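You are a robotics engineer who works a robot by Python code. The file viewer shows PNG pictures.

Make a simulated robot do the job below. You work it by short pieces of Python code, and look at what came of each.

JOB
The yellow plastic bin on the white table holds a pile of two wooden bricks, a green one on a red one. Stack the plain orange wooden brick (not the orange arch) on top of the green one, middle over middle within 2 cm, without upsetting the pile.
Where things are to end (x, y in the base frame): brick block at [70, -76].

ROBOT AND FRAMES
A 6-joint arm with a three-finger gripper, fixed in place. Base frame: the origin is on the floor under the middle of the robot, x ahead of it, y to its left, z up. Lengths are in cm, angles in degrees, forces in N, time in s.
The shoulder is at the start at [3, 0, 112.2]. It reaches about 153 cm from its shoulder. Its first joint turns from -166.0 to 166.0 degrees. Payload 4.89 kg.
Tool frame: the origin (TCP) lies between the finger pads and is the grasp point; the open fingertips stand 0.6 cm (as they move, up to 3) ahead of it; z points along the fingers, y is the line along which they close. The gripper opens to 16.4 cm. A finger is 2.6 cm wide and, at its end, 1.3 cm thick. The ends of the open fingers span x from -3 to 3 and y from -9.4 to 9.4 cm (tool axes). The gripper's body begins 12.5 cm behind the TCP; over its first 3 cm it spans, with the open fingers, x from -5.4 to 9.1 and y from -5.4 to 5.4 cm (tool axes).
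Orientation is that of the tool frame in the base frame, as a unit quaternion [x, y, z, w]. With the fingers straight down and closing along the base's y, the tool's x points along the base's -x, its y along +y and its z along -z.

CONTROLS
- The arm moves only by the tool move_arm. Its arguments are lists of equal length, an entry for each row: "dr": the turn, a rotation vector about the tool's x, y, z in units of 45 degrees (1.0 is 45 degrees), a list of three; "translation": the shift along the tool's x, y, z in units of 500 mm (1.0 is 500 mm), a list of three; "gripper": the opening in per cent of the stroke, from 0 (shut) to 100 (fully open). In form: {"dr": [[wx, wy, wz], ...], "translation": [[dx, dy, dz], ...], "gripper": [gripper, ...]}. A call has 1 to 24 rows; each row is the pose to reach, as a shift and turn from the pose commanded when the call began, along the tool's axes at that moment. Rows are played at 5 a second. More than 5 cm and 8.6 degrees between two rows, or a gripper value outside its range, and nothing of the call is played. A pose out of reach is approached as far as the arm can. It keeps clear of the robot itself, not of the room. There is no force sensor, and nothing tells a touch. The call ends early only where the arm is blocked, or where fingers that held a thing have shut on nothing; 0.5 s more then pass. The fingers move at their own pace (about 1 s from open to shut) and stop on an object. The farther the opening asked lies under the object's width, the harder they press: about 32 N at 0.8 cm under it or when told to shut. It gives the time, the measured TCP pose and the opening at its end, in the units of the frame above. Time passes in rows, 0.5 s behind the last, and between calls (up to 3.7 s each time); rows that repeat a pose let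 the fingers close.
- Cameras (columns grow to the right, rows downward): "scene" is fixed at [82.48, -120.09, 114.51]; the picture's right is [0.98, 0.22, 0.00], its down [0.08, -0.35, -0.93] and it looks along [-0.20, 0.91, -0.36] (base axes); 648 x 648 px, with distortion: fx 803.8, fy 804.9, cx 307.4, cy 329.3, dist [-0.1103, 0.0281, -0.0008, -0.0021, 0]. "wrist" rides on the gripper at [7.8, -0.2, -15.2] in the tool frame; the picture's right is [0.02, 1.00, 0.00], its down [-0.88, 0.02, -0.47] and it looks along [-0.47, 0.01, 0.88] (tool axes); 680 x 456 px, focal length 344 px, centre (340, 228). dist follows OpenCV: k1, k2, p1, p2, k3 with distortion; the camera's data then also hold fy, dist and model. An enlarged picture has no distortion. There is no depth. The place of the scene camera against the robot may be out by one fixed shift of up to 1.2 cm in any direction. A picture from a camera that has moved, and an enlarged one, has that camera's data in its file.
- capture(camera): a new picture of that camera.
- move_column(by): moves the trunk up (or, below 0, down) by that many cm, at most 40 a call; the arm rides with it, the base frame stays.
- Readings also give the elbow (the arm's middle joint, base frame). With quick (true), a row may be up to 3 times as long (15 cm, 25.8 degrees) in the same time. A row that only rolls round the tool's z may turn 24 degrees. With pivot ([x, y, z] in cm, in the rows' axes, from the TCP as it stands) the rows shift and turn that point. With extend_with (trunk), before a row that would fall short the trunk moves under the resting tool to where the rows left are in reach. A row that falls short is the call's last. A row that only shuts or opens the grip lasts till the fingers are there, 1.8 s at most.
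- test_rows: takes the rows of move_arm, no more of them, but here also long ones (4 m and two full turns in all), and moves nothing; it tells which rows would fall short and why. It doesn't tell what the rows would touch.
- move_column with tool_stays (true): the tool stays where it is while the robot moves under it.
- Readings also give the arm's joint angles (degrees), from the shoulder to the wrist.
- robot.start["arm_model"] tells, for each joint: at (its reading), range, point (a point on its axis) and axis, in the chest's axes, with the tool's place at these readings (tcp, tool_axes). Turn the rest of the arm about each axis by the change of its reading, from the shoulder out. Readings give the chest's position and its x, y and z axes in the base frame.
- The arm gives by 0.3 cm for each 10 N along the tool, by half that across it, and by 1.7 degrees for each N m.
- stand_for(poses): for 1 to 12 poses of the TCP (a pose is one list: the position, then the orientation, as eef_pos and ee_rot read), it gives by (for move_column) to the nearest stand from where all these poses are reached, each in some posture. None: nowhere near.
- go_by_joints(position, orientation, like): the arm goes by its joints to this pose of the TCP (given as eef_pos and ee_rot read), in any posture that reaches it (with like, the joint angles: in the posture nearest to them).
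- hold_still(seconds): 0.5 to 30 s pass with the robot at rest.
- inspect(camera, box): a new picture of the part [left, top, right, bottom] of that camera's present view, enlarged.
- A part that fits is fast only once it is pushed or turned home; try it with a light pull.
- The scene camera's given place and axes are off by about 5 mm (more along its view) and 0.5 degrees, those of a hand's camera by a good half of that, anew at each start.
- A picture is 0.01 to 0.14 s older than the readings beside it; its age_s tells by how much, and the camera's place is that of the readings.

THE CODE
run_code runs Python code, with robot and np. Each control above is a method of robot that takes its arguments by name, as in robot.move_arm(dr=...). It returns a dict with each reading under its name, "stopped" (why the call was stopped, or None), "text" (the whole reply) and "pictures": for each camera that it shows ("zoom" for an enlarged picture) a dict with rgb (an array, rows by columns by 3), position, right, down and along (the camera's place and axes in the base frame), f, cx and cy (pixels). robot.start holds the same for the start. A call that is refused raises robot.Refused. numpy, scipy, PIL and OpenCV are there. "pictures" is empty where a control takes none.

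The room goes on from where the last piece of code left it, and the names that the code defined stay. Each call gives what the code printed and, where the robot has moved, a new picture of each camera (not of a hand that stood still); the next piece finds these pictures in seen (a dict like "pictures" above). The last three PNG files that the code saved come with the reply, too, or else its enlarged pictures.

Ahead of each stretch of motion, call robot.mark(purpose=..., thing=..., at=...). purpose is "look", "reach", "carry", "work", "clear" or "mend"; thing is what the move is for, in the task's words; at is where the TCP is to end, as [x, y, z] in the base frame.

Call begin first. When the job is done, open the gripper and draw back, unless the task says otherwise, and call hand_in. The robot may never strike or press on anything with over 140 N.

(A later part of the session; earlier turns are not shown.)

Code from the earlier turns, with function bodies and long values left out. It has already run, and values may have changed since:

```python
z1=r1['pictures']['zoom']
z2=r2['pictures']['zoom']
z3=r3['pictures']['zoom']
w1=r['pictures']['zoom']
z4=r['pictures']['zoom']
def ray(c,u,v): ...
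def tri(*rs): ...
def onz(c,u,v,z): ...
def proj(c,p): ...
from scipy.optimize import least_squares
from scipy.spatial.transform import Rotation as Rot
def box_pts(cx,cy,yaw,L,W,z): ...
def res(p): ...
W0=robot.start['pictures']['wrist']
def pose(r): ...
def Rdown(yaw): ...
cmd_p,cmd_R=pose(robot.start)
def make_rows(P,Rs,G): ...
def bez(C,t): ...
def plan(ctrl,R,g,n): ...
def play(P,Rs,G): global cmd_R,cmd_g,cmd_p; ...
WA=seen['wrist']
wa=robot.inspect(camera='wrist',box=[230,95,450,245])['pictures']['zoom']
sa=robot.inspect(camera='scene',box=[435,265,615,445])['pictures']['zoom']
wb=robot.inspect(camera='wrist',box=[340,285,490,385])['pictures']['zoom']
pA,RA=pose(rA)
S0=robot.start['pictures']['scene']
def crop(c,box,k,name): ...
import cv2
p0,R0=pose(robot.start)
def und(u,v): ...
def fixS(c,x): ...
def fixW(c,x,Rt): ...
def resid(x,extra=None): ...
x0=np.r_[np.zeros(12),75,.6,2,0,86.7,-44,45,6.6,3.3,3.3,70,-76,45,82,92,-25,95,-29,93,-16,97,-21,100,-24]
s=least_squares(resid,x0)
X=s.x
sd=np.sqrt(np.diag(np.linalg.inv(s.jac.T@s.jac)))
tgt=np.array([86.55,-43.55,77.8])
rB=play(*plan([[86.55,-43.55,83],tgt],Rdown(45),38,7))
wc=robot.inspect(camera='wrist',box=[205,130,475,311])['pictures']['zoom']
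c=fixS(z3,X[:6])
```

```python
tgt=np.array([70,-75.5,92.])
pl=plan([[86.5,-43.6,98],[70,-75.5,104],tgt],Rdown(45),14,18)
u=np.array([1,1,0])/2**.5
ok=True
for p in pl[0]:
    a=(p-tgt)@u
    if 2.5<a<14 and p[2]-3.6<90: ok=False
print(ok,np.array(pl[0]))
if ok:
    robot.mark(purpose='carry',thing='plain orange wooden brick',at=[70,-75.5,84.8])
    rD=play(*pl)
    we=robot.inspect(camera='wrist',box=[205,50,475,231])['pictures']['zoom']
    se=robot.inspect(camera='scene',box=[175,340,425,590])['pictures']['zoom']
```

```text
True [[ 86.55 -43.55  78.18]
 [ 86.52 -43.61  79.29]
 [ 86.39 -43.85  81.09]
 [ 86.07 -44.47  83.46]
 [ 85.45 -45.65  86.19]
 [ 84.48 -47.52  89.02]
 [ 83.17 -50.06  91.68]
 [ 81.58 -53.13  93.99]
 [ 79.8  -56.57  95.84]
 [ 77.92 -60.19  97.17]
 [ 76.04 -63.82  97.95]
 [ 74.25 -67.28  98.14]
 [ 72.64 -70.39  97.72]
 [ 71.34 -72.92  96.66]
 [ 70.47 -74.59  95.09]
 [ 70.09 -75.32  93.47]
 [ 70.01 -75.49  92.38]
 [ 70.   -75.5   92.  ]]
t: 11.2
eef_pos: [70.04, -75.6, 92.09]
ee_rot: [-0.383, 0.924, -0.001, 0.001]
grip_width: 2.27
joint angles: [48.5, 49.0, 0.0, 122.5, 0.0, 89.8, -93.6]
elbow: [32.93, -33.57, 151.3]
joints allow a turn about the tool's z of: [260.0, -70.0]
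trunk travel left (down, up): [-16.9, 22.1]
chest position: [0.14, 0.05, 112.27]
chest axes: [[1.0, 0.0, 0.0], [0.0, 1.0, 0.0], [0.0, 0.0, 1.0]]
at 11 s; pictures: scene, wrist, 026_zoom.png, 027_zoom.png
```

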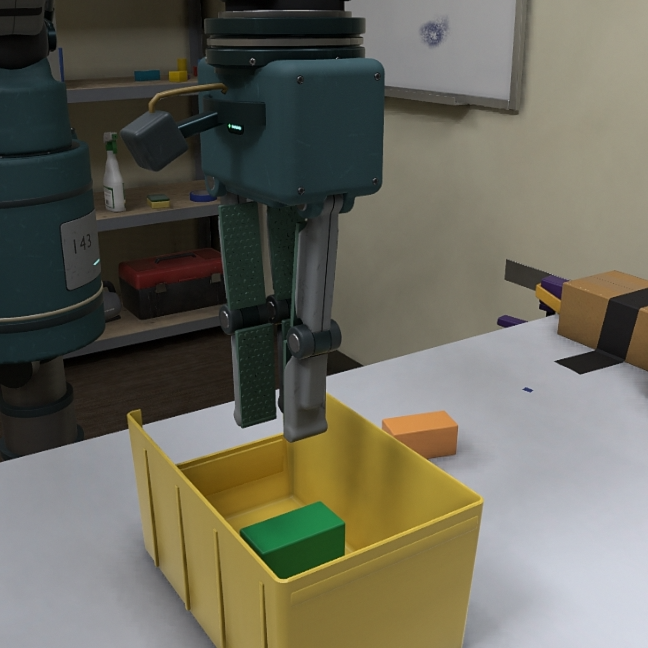

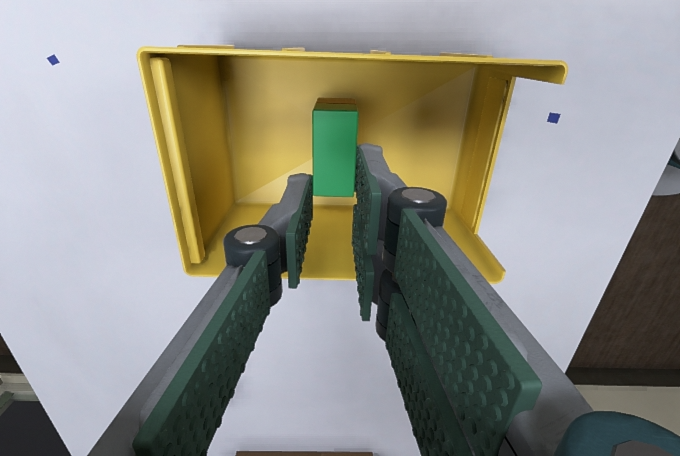

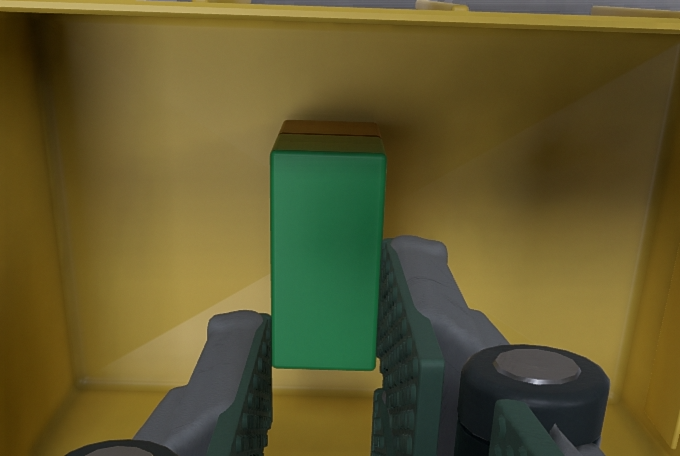

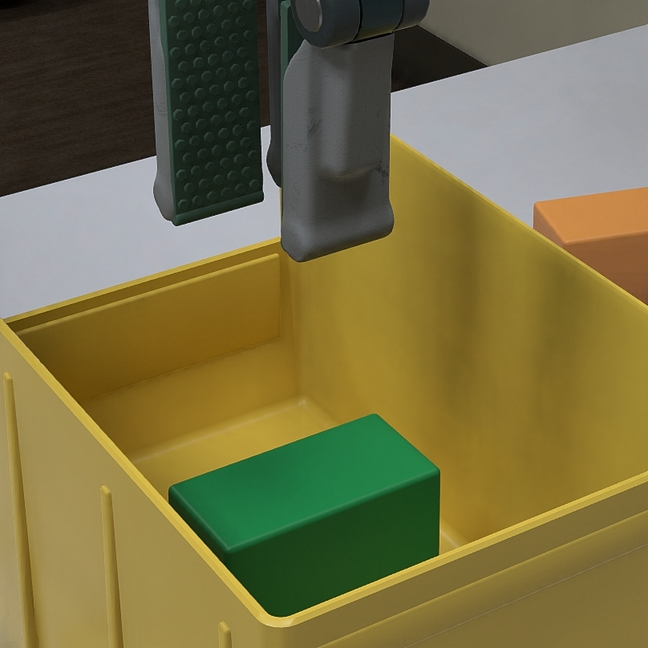

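```python
WD=seen['wrist'];SD=seen['scene'];pD,RD=pose(rD)
sf=robot.inspect(camera='scene',box=[365,380,475,490])['pictures']['zoom']
sg=robot.inspect(camera='scene',box=[220,460,370,610])['pictures']['zoom']
cW=fixW(WD,X[6:12],RD);cS=fixS(z3,X[:6])
for a,b in [((137,46),(283,533)),((186,277),(622,396)),((568,61),(33,252)),((503,283),(303,181))]:
    print(tri(ray(cW,*a),ray(cS,*b)))
cW=fixW(we,X[6:12],RD);cS=fixS(z2,X[:6])
G=[]
for a,b in [((270,150),(186,402)),((387,153),(87,297)),((376,372),(430,173)),((272,369),(540,268))]:
    p,e=tri(ray(cW,*a),ray(cS,*b));G.append(p);print(p,e)
print(np.mean(G,0))
```

```text
(array([ 72.36, -88.23,  86.56]), [np.float64(0.14932350230965025), np.float64(0.14932350230966776)])
(array([ 82.85, -77.86,  86.56]), [np.float64(0.016602366873570272), np.float64(0.01660236687356349)])
(array([ 56.28, -72.05,  86.78]), [np.float64(0.0809110433909177), np.float64(0.08091104339090766)])
(array([ 66.43, -61.62,  86.69]), [np.float64(0.04335719019308355), np.float64(0.04335719019308951)])
[ 68.77 -79.34  81.38] [np.float64(0.10930401314941074), np.float64(0.10930401314937581)]
[ 66.42 -76.99  81.34] [np.float64(0.10381567423765076), np.float64(0.10381567423761334)]
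[ 71.15 -72.26  81.33] [np.float64(0.06561264299706882), np.float64(0.06561264299703859)]
[ 73.5  -74.62  81.34] [np.float64(0.08062527575400538), np.float64(0.0806252757540202)]
[ 69.96 -75.8   81.35]
at 11 s; pictures: 029_zoom.png, 030_zoom.png
```

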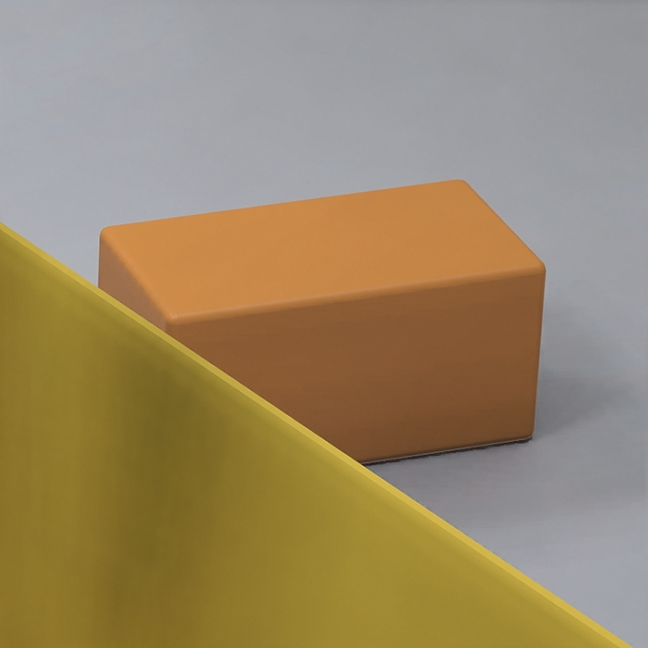

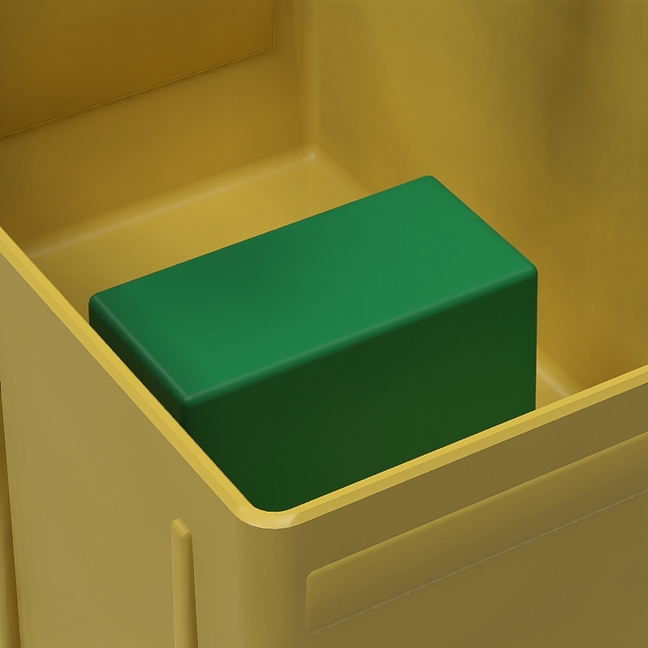

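```python
pB,RB=pose(rB)
def extra1(x,out,ob):
    xs,xw=x[:6],x[6:12];zt=x[12];cx,cy,yaw,L,W,H=x[16:22];gx,gy,gyaw,gz=x[22:26]
    g=box_pts(gx,gy,gyaw,L,W,gz);c=fixW(we,xw,RD)
    for P,uv in [(g[-1,-1],(270,150)),(g[-1,1],(387,153)),(g[1,1],(376,372)),(g[1,-1],(272,369))]: ob(c,P,uv,2.5)
    t=box_pts(cx,cy,yaw,L,W,zt+H);b=box_pts(cx,cy,yaw,L,W,zt);c=fixW(wc,xw,RB)
    for P,uv in [(t[-1,-1],(231,51)),(t[-1,1],(417,55)),(t[1,1],(395,360)),(t[1,-1],(240,356)),(b[-1,-1],(248,10)),(b[-1,1],(406,14))]: ob(c,P,uv,3)
    t=box_pts(*x[36:39],L,W,zt+H);b=box_pts(*x[36:39],L,W,zt);c=fixS(sf,xs)
    for P,uv in [(t[-1,1],(99,227)),(t[-1,-1],(169,322)),(t[1,-1],(548,265)),(t[1,1],(463,177)),(b[1,-1],(535,440))]: ob(c,P,uv,3)
s=least_squares(lambda x:resid(x,extra1),np.r_[X,79,-49,25]);X2=s.x;sdv=np.sqrt(np.diag(np.linalg.inv(s.jac.T@s.jac)))
for n,a,b in [('scene',0,6),('wrist',6,12),('zt zf0 zfA dw',12,16),('brick',16,22),('green',22,26),('fallen',36,39)]: print(n,X2[a:b],sdv[a:b])
print(s.cost,np.abs(s.fun).max())
print('dist to bin wall',(np.r_[X2[36:38],0]-np.array([66.43,-61.62,0]))@u)
```

```text
scene [-0.92 -1.24 -0.1  -0.2   0.18  0.47] [0.17 0.16 0.27 0.12 0.14 0.08]
wrist [-0.19  0.36  0.26 -0.44  0.21 -0.02] [0.05 0.06 0.15 0.15 0.11 0.11]
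zt zf0 zfA dw [74.12  0.53  2.71  0.02] [0.16 0.13 0.15 0.03]
brick [ 86.53 -43.49  44.76   6.7    3.34   3.34] [0.03 0.04 0.27 0.03 0.02 0.03]
green [ 69.9  -75.77  44.96  81.35] [0.04 0.06 0.39 0.18]
fallen [ 76.52 -50.91  28.48] [0.04 0.09 0.57]
21.331948128384752 1.5534515834673905
dist to bin wall 14.708565015458847
at 11 s; pictures: none, as the robot has not moved
```

```python
tgt=np.array([76.55,-50.85,77.6])
pl=plan([[70.5,-73,98],[76.55,-50.85,99],[76.55,-50.85,90],tgt],Rdown(28.5),42,17)
dense=plan([[70.5,-73,98],[76.55,-50.85,99],[76.55,-50.85,90],tgt],Rdown(28.5),42,200)[0]
clear=min(p[2]-3-86.7 for p in dense if abs((p-np.array([66.43,-61.62,0]))@u)<6);print('rim clearance',clear)
Gs=[min(42,14+28*(i+1)/10) for i in range(17)]
if clear>2.5:
    robot.mark(purpose='mend',thing='plain orange wooden brick',at=list(map(float,tgt)))
    rE=play(pl[0],pl[1],Gs)
    wf=robot.inspect(camera='wrist',box=[205,120,475,301])['pictures']['zoom']
    sh=robot.inspect(camera='scene',box=[350,340,500,490])['pictures']['zoom']
```

```text
rim clearance 4.092249020462674
t: 14.8
eef_pos: [76.51, -50.8, 77.65]
ee_rot: [-0.249, 0.969, -0.001, 0.0]
grip_width: 6.91
joint angles: [34.7, 50.1, 0.0, 141.8, 0.0, 89.9, -63.5]
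elbow: [40.4, -25.83, 150.19]
joints allow a turn about the tool's z of: [230.0, -110.0]
trunk travel left (down, up): [-16.9, 22.1]
chest position: [0.15, 0.05, 112.27]
chest axes: [[1.0, 0.0, -0.0001], [0.0, 1.0, 0.0], [0.0001, 0.0, 1.0]]
at 15 s; pictures: scene, wrist, 032_zoom.png, 033_zoom.png
```

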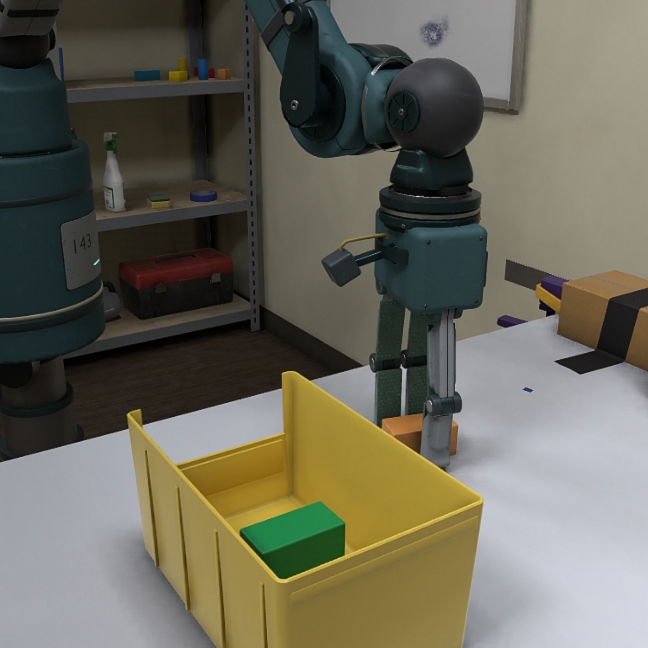

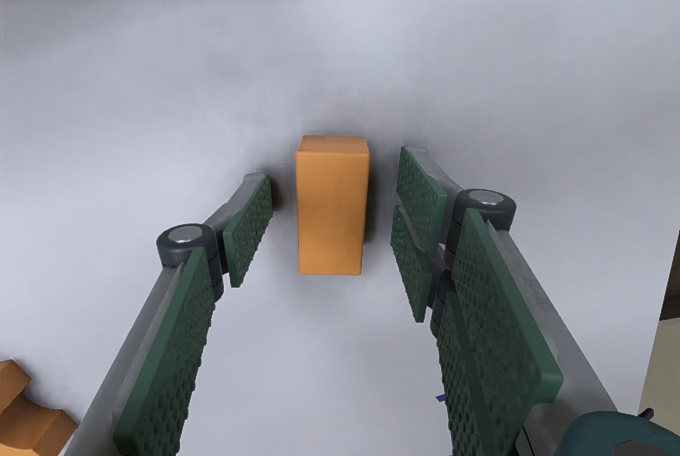

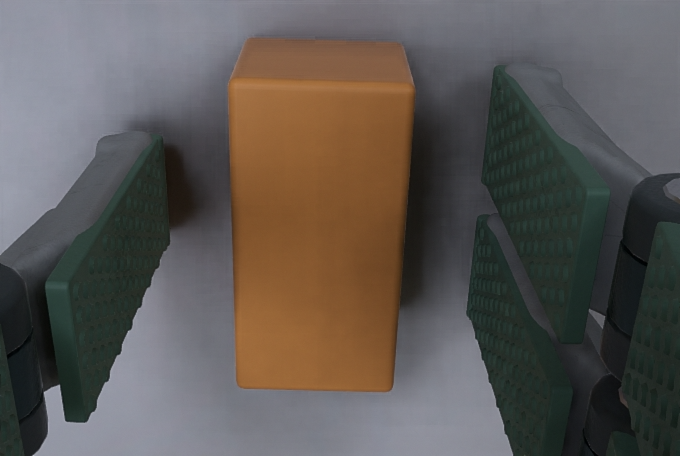

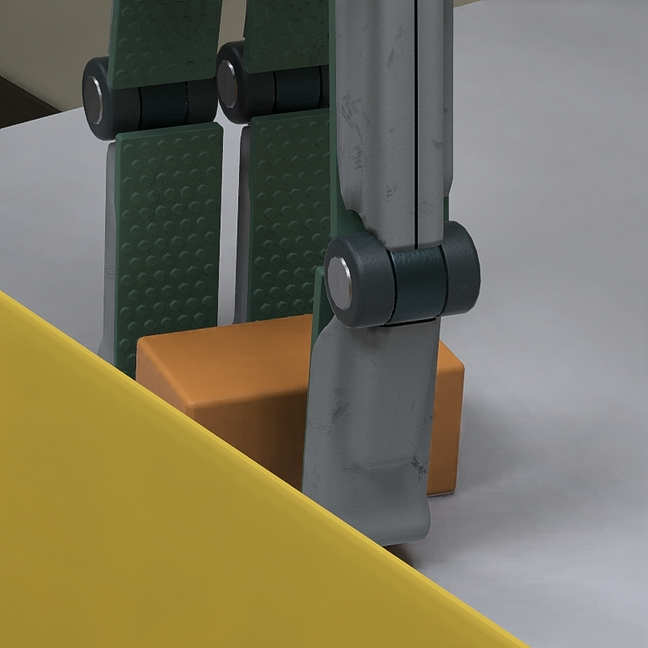

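```python
rF=play([cmd_p],[cmd_R],[0])
wg=robot.inspect(camera='wrist',box=[205,120,475,301])['pictures']['zoom']
si=robot.inspect(camera='scene',box=[350,340,500,490])['pictures']['zoom']
```

```text
t: 16.2
eef_pos: [76.5, -50.8, 77.68]
ee_rot: [-0.245, 0.97, -0.001, 0.0]
grip_width: 3.41
joint angles: [34.7, 50.1, 0.0, 141.8, 0.0, 89.9, -63.1]
elbow: [40.4, -25.83, 150.19]
joints allow a turn about the tool's z of: [230.0, -110.0]
trunk travel left (down, up): [-16.9, 22.1]
chest position: [0.14, 0.05, 112.27]
chest axes: [[1.0, 0.0, 0.0], [0.0, 1.0, 0.0], [0.0, 0.0, 1.0]]
at 16 s; pictures: scene, wrist, 036_zoom.png, 037_zoom.png
```

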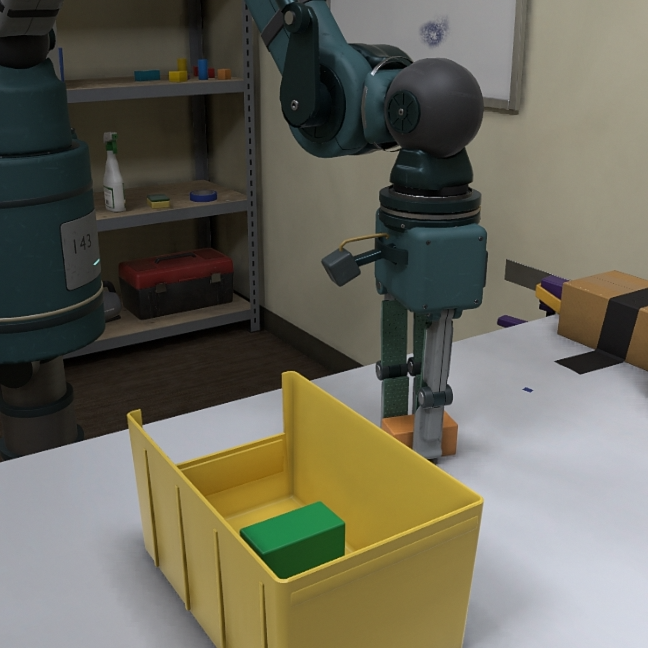

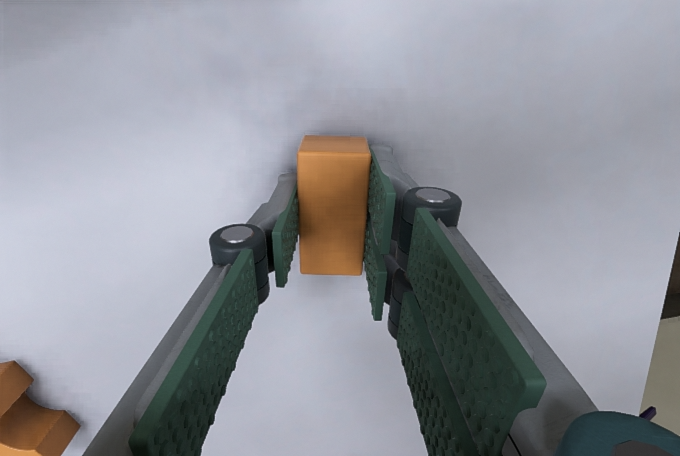

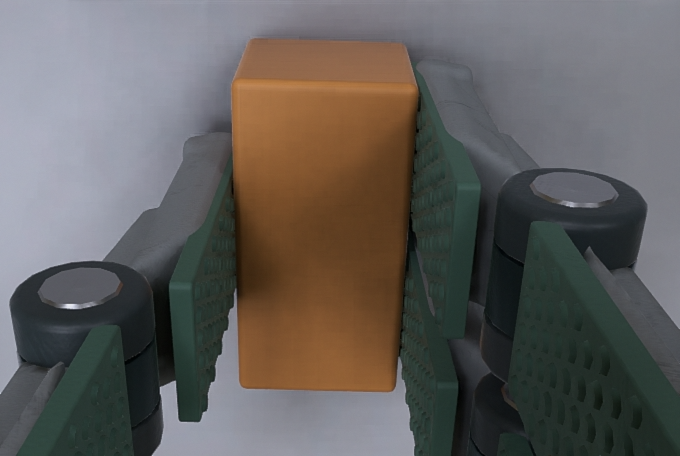

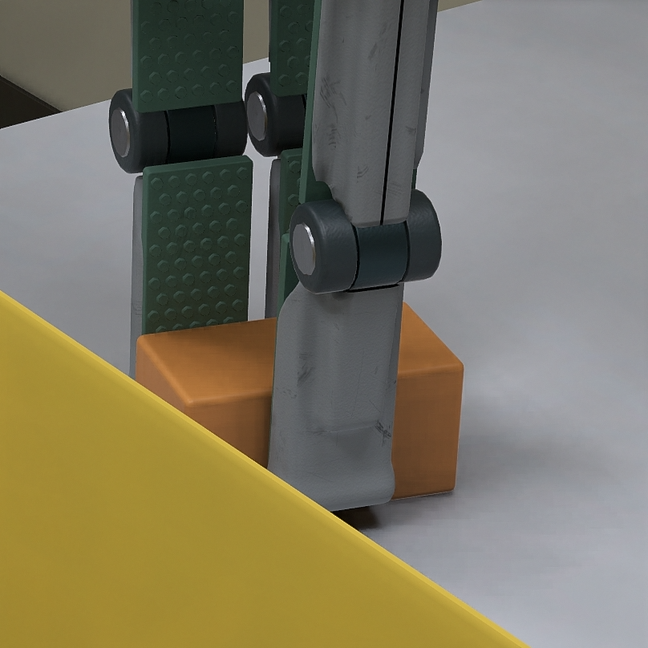

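```python
tgt=np.array([69.88,-75.78,87.3])
ctrl=[[76.55,-50.85,97],[73.5,-62,97],[69.88,-75.78,99],tgt]
pl=plan(ctrl,Rdown(45),0,23)
dense=plan(ctrl,Rdown(45),0,300)[0]
clear=min(p[2]-3.6-86.7 for p in dense if abs((p-np.array([66.43,-61.62,0]))@u)<5);print('rim clearance',clear,max(p[2] for p in dense))
if clear>2.0:
    robot.mark(purpose='carry',thing='plain orange wooden brick',at=[69.9,-75.8,84.9])
    rG=play(*pl)
    wh=robot.inspect(camera='wrist',box=[205,100,475,281])['pictures']['zoom']
    sj=robot.inspect(camera='scene',box=[200,410,390,600])['pictures']['zoom']
```

```text
rim clearance 3.602294752102935 95.9539679683593
t: 21.3
eef_pos: [69.69, -75.85, 87.22]
ee_rot: [-0.384, 0.923, -0.001, 0.0]
grip_width: 3.41
joint angles: [48.6, 51.8, 0.0, 125.7, 0.0, 89.9, -93.7]
elbow: [33.94, -34.85, 148.91]
joints allow a turn about the tool's z of: [260.0, -70.0]
trunk travel left (down, up): [-16.9, 22.1]
chest position: [0.14, 0.05, 112.27]
chest axes: [[1.0, 0.0, 0.0], [0.0, 1.0, 0.0], [0.0, 0.0, 1.0]]
at 21 s; pictures: scene, wrist, 040_zoom.png, 041_zoom.png
```

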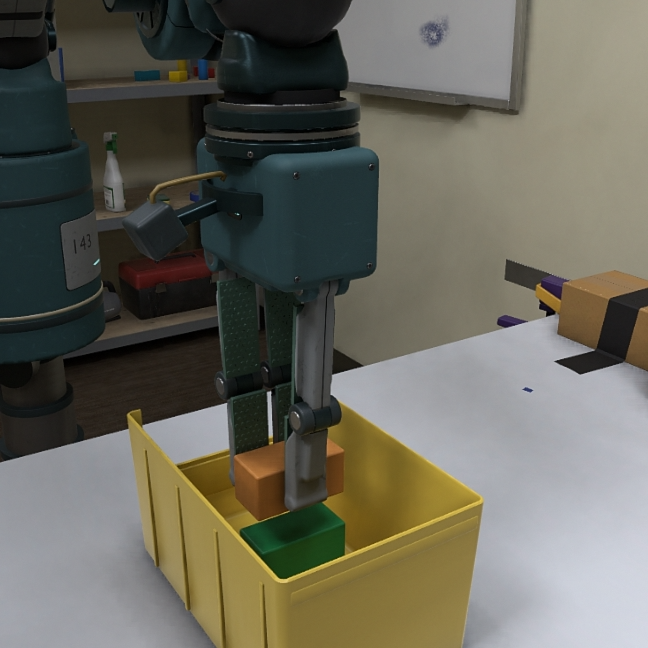

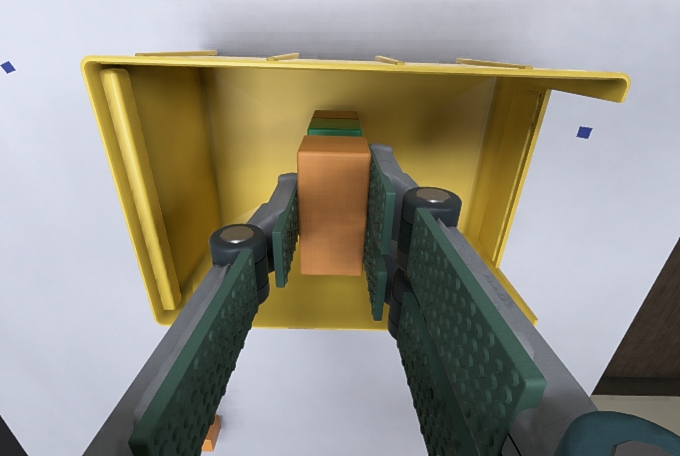

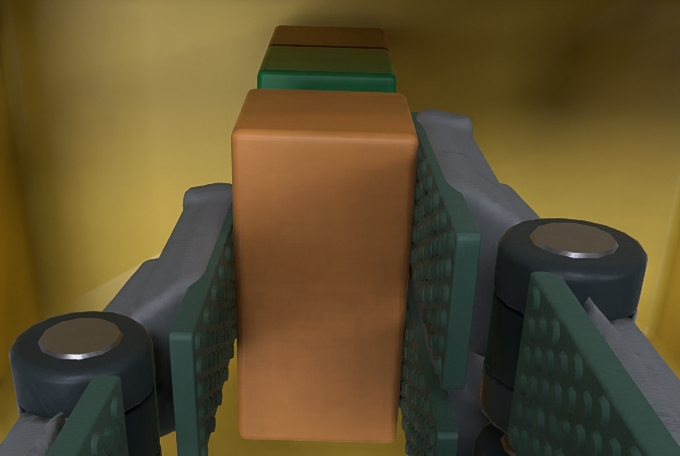

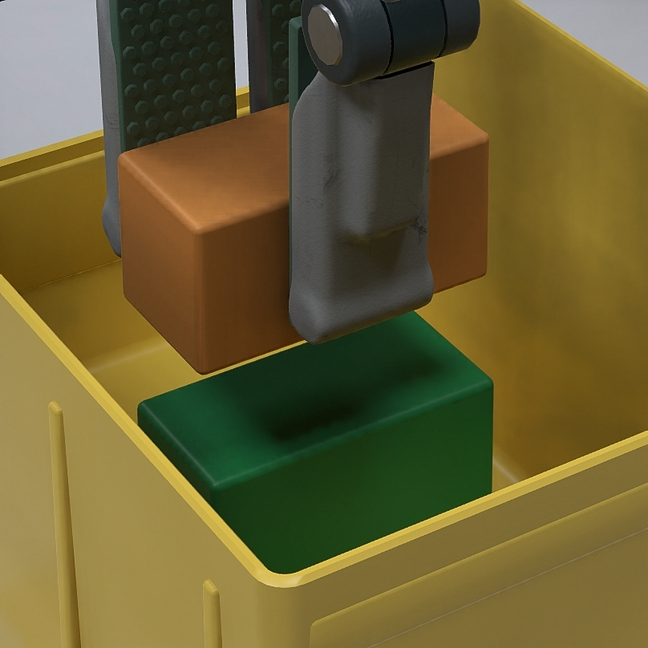

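```python
pG,RG=pose(rG);L,W,H=X2[19:22]
cS=fixS(sj,X2[:6]);cW=fixW(wh,X2[6:12],RG)
def rr(x):
    t=box_pts(*x[:3],L,W,x[3]+H);b=box_pts(*x[:3],L,W,x[3]);g=box_pts(*x[4:7],L,W,x[7])
    o=[(cS,t[-1,1],(117,154)),(cS,t[-1,-1],(199,235)),(cS,t[1,-1],(492,136)),(cS,b[-1,1],(123,293)),(cS,b[-1,-1],(202,378)),(cS,b[1,-1],(488,273)),
       (cW,t[-1,-1],(230,129)),(cW,t[-1,1],(419,134)),(cW,t[1,1],(396,444)),(cW,t[1,-1],(239,440)),(cW,b[-1,-1],(248,88)),(cW,b[-1,1],(406,92)),
       (cS,g[-1,1],(136,404)),(cS,g[-1,-1],(215,488)),(cS,g[1,-1],(495,381)),(cW,g[-1,-1],(258,70)),(cW,g[-1,1],(396,74))]
    return np.concatenate([proj(c,P)-np.array(uv) for c,P,uv in o])
s=least_squares(rr,[70,-76,45,84,70,-76,45,81.3]);print(s.x,np.abs(s.fun).max(),s.x[4:]-s.x[:4])
```

```text
[ 69.72 -75.86  44.72  83.9   69.87 -75.69  45.05  81.28] 5.214575628366163 [ 0.14  0.17  0.34 -2.62]
at 21 s; pictures: none, as the robot has not moved
```

```python
tgt=cmd_p+np.array([0.10,0.15,-2.62])
robot.mark(purpose='carry',thing='plain orange wooden brick',at=list(map(float,tgt)))
rH=play(*plan([tgt+[0,0,1.2],tgt],Rdown(45.2),0,6))
wi=robot.inspect(camera='wrist',box=[205,100,475,281])['pictures']['zoom']
sk=robot.inspect(camera='scene',box=[220,450,370,600])['pictures']['zoom']
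```

```text
t: 22.7
eef_pos: [69.91, -75.72, 84.85]
ee_rot: [-0.384, 0.923, -0.002, 0.0]
grip_width: 3.41
joint angles: [48.5, 53.3, 0.0, 127.4, 0.0, 89.8, -93.6]
elbow: [34.4, -35.32, 147.49]
joints allow a turn about the tool's z of: [260.0, -70.0]
trunk travel left (down, up): [-16.9, 22.1]
chest position: [0.13, 0.05, 112.28]
chest axes: [[1.0, 0.0, 0.0001], [0.0, 1.0, -0.0001], [-0.0001, 0.0001, 1.0]]
at 23 s; pictures: scene, wrist, 044_zoom.png, 045_zoom.png
```

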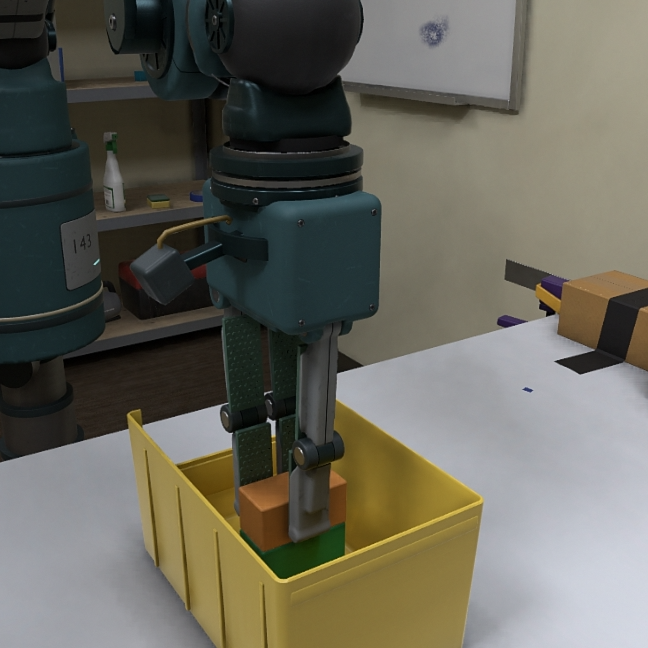

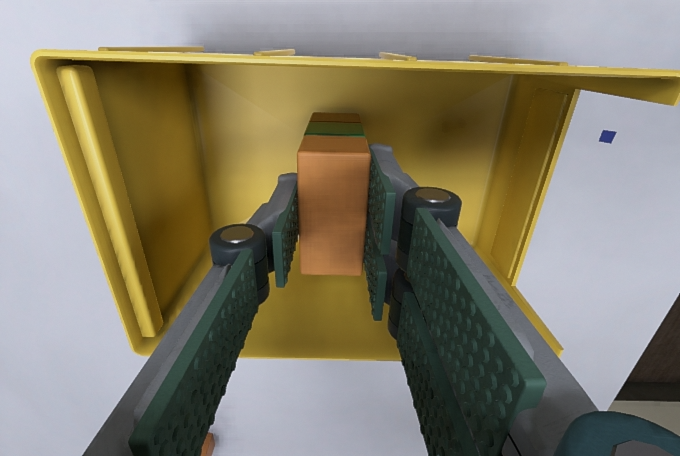

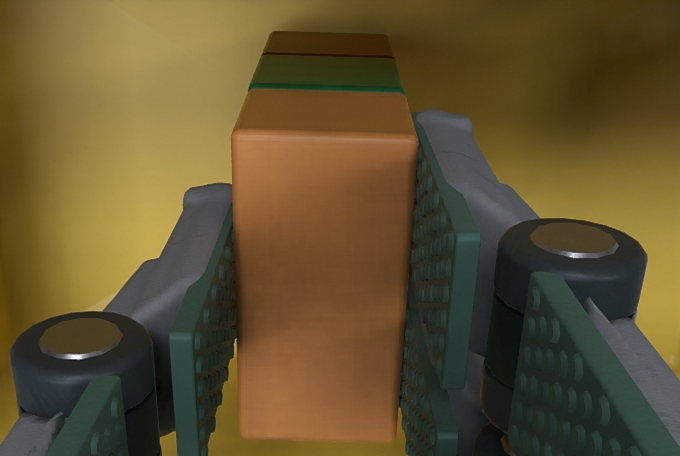

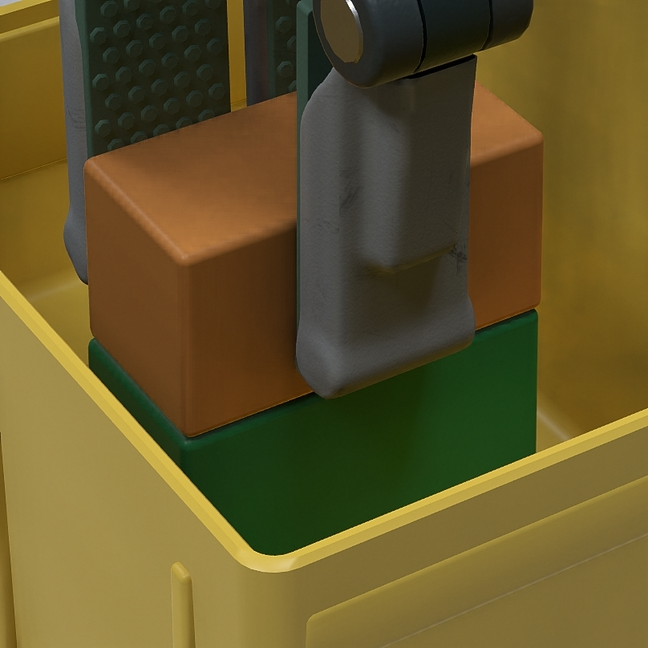

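```python
tgt=cmd_p+np.array([0,0,16.])
robot.mark(purpose='clear',thing='plain orange wooden brick',at=list(map(float,tgt)))
rI=play([cmd_p],[cmd_R],[43])
if rI['grip_width']>6:
    rJ=play(*plan([tgt],cmd_R,43,8))
    wj=robot.inspect(camera='wrist',box=[230,60,450,207])['pictures']['zoom']
    sl=robot.inspect(camera='scene',box=[220,450,370,600])['pictures']['zoom']
```

```text
t: 23.7
eef_pos: [69.94, -75.76, 84.67]
ee_rot: [-0.384, 0.923, -0.002, 0.0]
grip_width: 7.0
joint angles: [48.5, 53.3, 0.0, 127.5, 0.0, 89.8, -93.6]
elbow: [34.78, -35.6, 147.46]
joints allow a turn about the tool's z of: [260.0, -70.0]
trunk travel left (down, up): [-16.9, 22.1]
chest position: [0.14, 0.05, 112.27]
chest axes: [[1.0, 0.0, 0.0], [0.0, 1.0, 0.0], [0.0, 0.0, 1.0]]
t: 25.6
eef_pos: [69.95, -75.45, 100.57]
ee_rot: [-0.384, 0.923, -0.001, 0.0]
grip_width: 7.0
joint angles: [48.4, 44.7, 0.0, 116.0, 0.0, 89.9, -93.5]
elbow: [30.66, -31.29, 154.37]
joints allow a turn about the tool's z of: [260.0, -70.0]
trunk travel left (down, up): [-16.9, 22.1]
chest position: [0.13, 0.06, 112.27]
chest axes: [[1.0, 0.0, 0.0001], [0.0, 1.0, -0.0001], [-0.0001, 0.0001, 1.0]]
at 26 s; pictures: scene, wrist, 049_zoom.png, 050_zoom.png
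```

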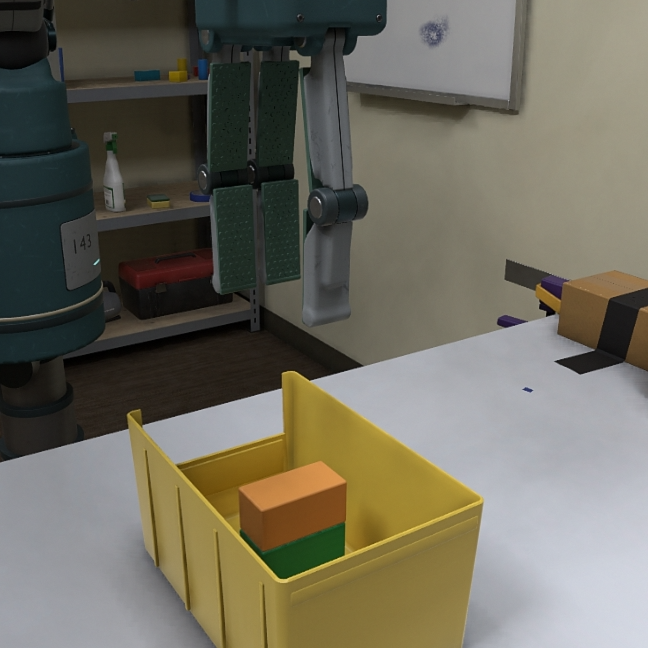

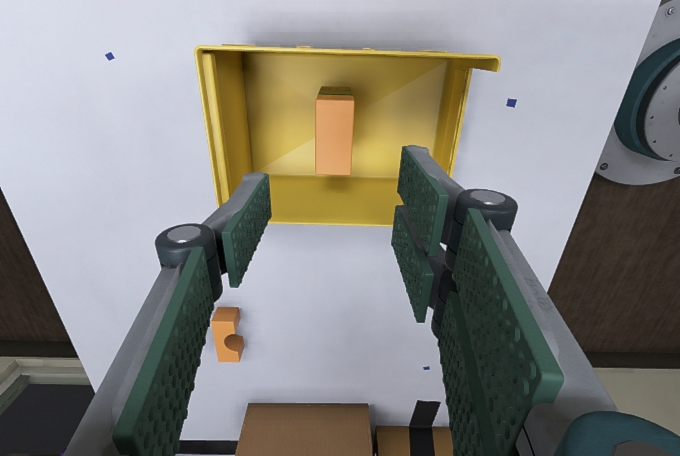

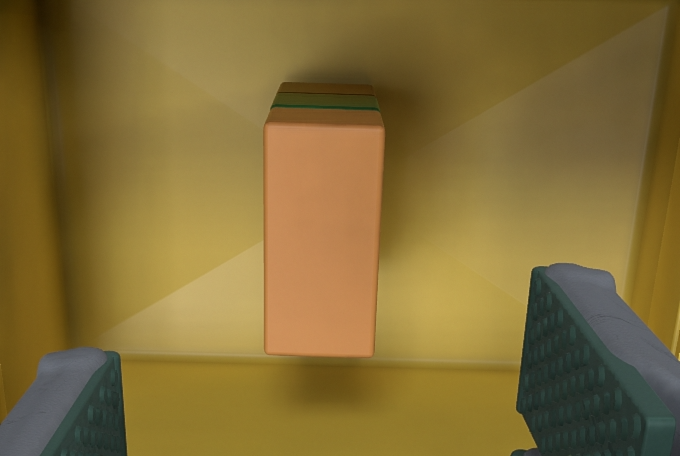

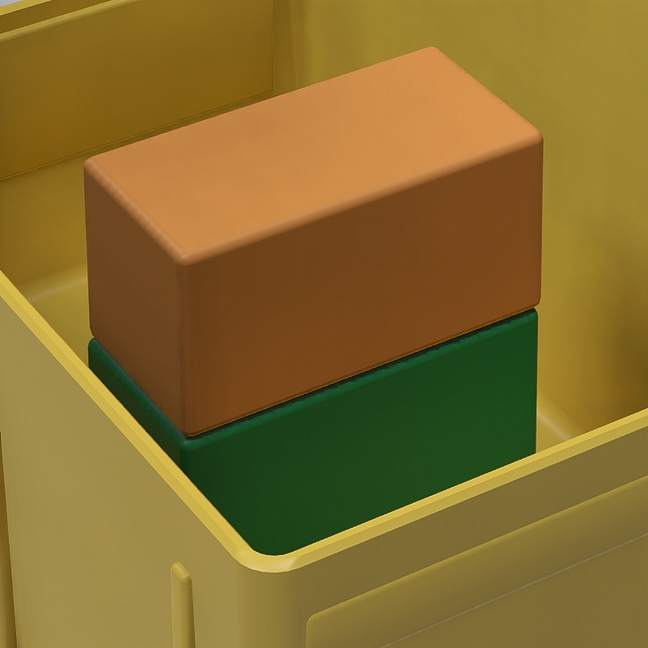

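```python
pJ,RJ=pose(rJ);cW=fixW(wj,X2[6:12],RJ);cS=fixS(sl,X2[:6])
P=[tri(ray(cW,*a),ray(cS,*b))[0] for a,b in [((263,122),(184,263)),((386,125),(83,160)),((374,358),(434,45)),((264,355),(545,135))]]
print(np.mean(P,0),np.mean(P,0)[:2]-X2[22:24])
print('arch corner before/after',onz(fixW(WA,X2[6:12],RA),42,183,74.2),onz(fixW(seen['wrist'],X2[6:12],RJ),245,345,74.2))
```

```text
[ 70.02 -75.76  84.77] [0.12 0.01]
arch corner before/after [106.28 -59.19  74.2 ] [106.33 -59.78  74.2 ]
at 26 s; pictures: none, as the robot has not moved
```

Request:
hand_in()

```text
Handed in.
```

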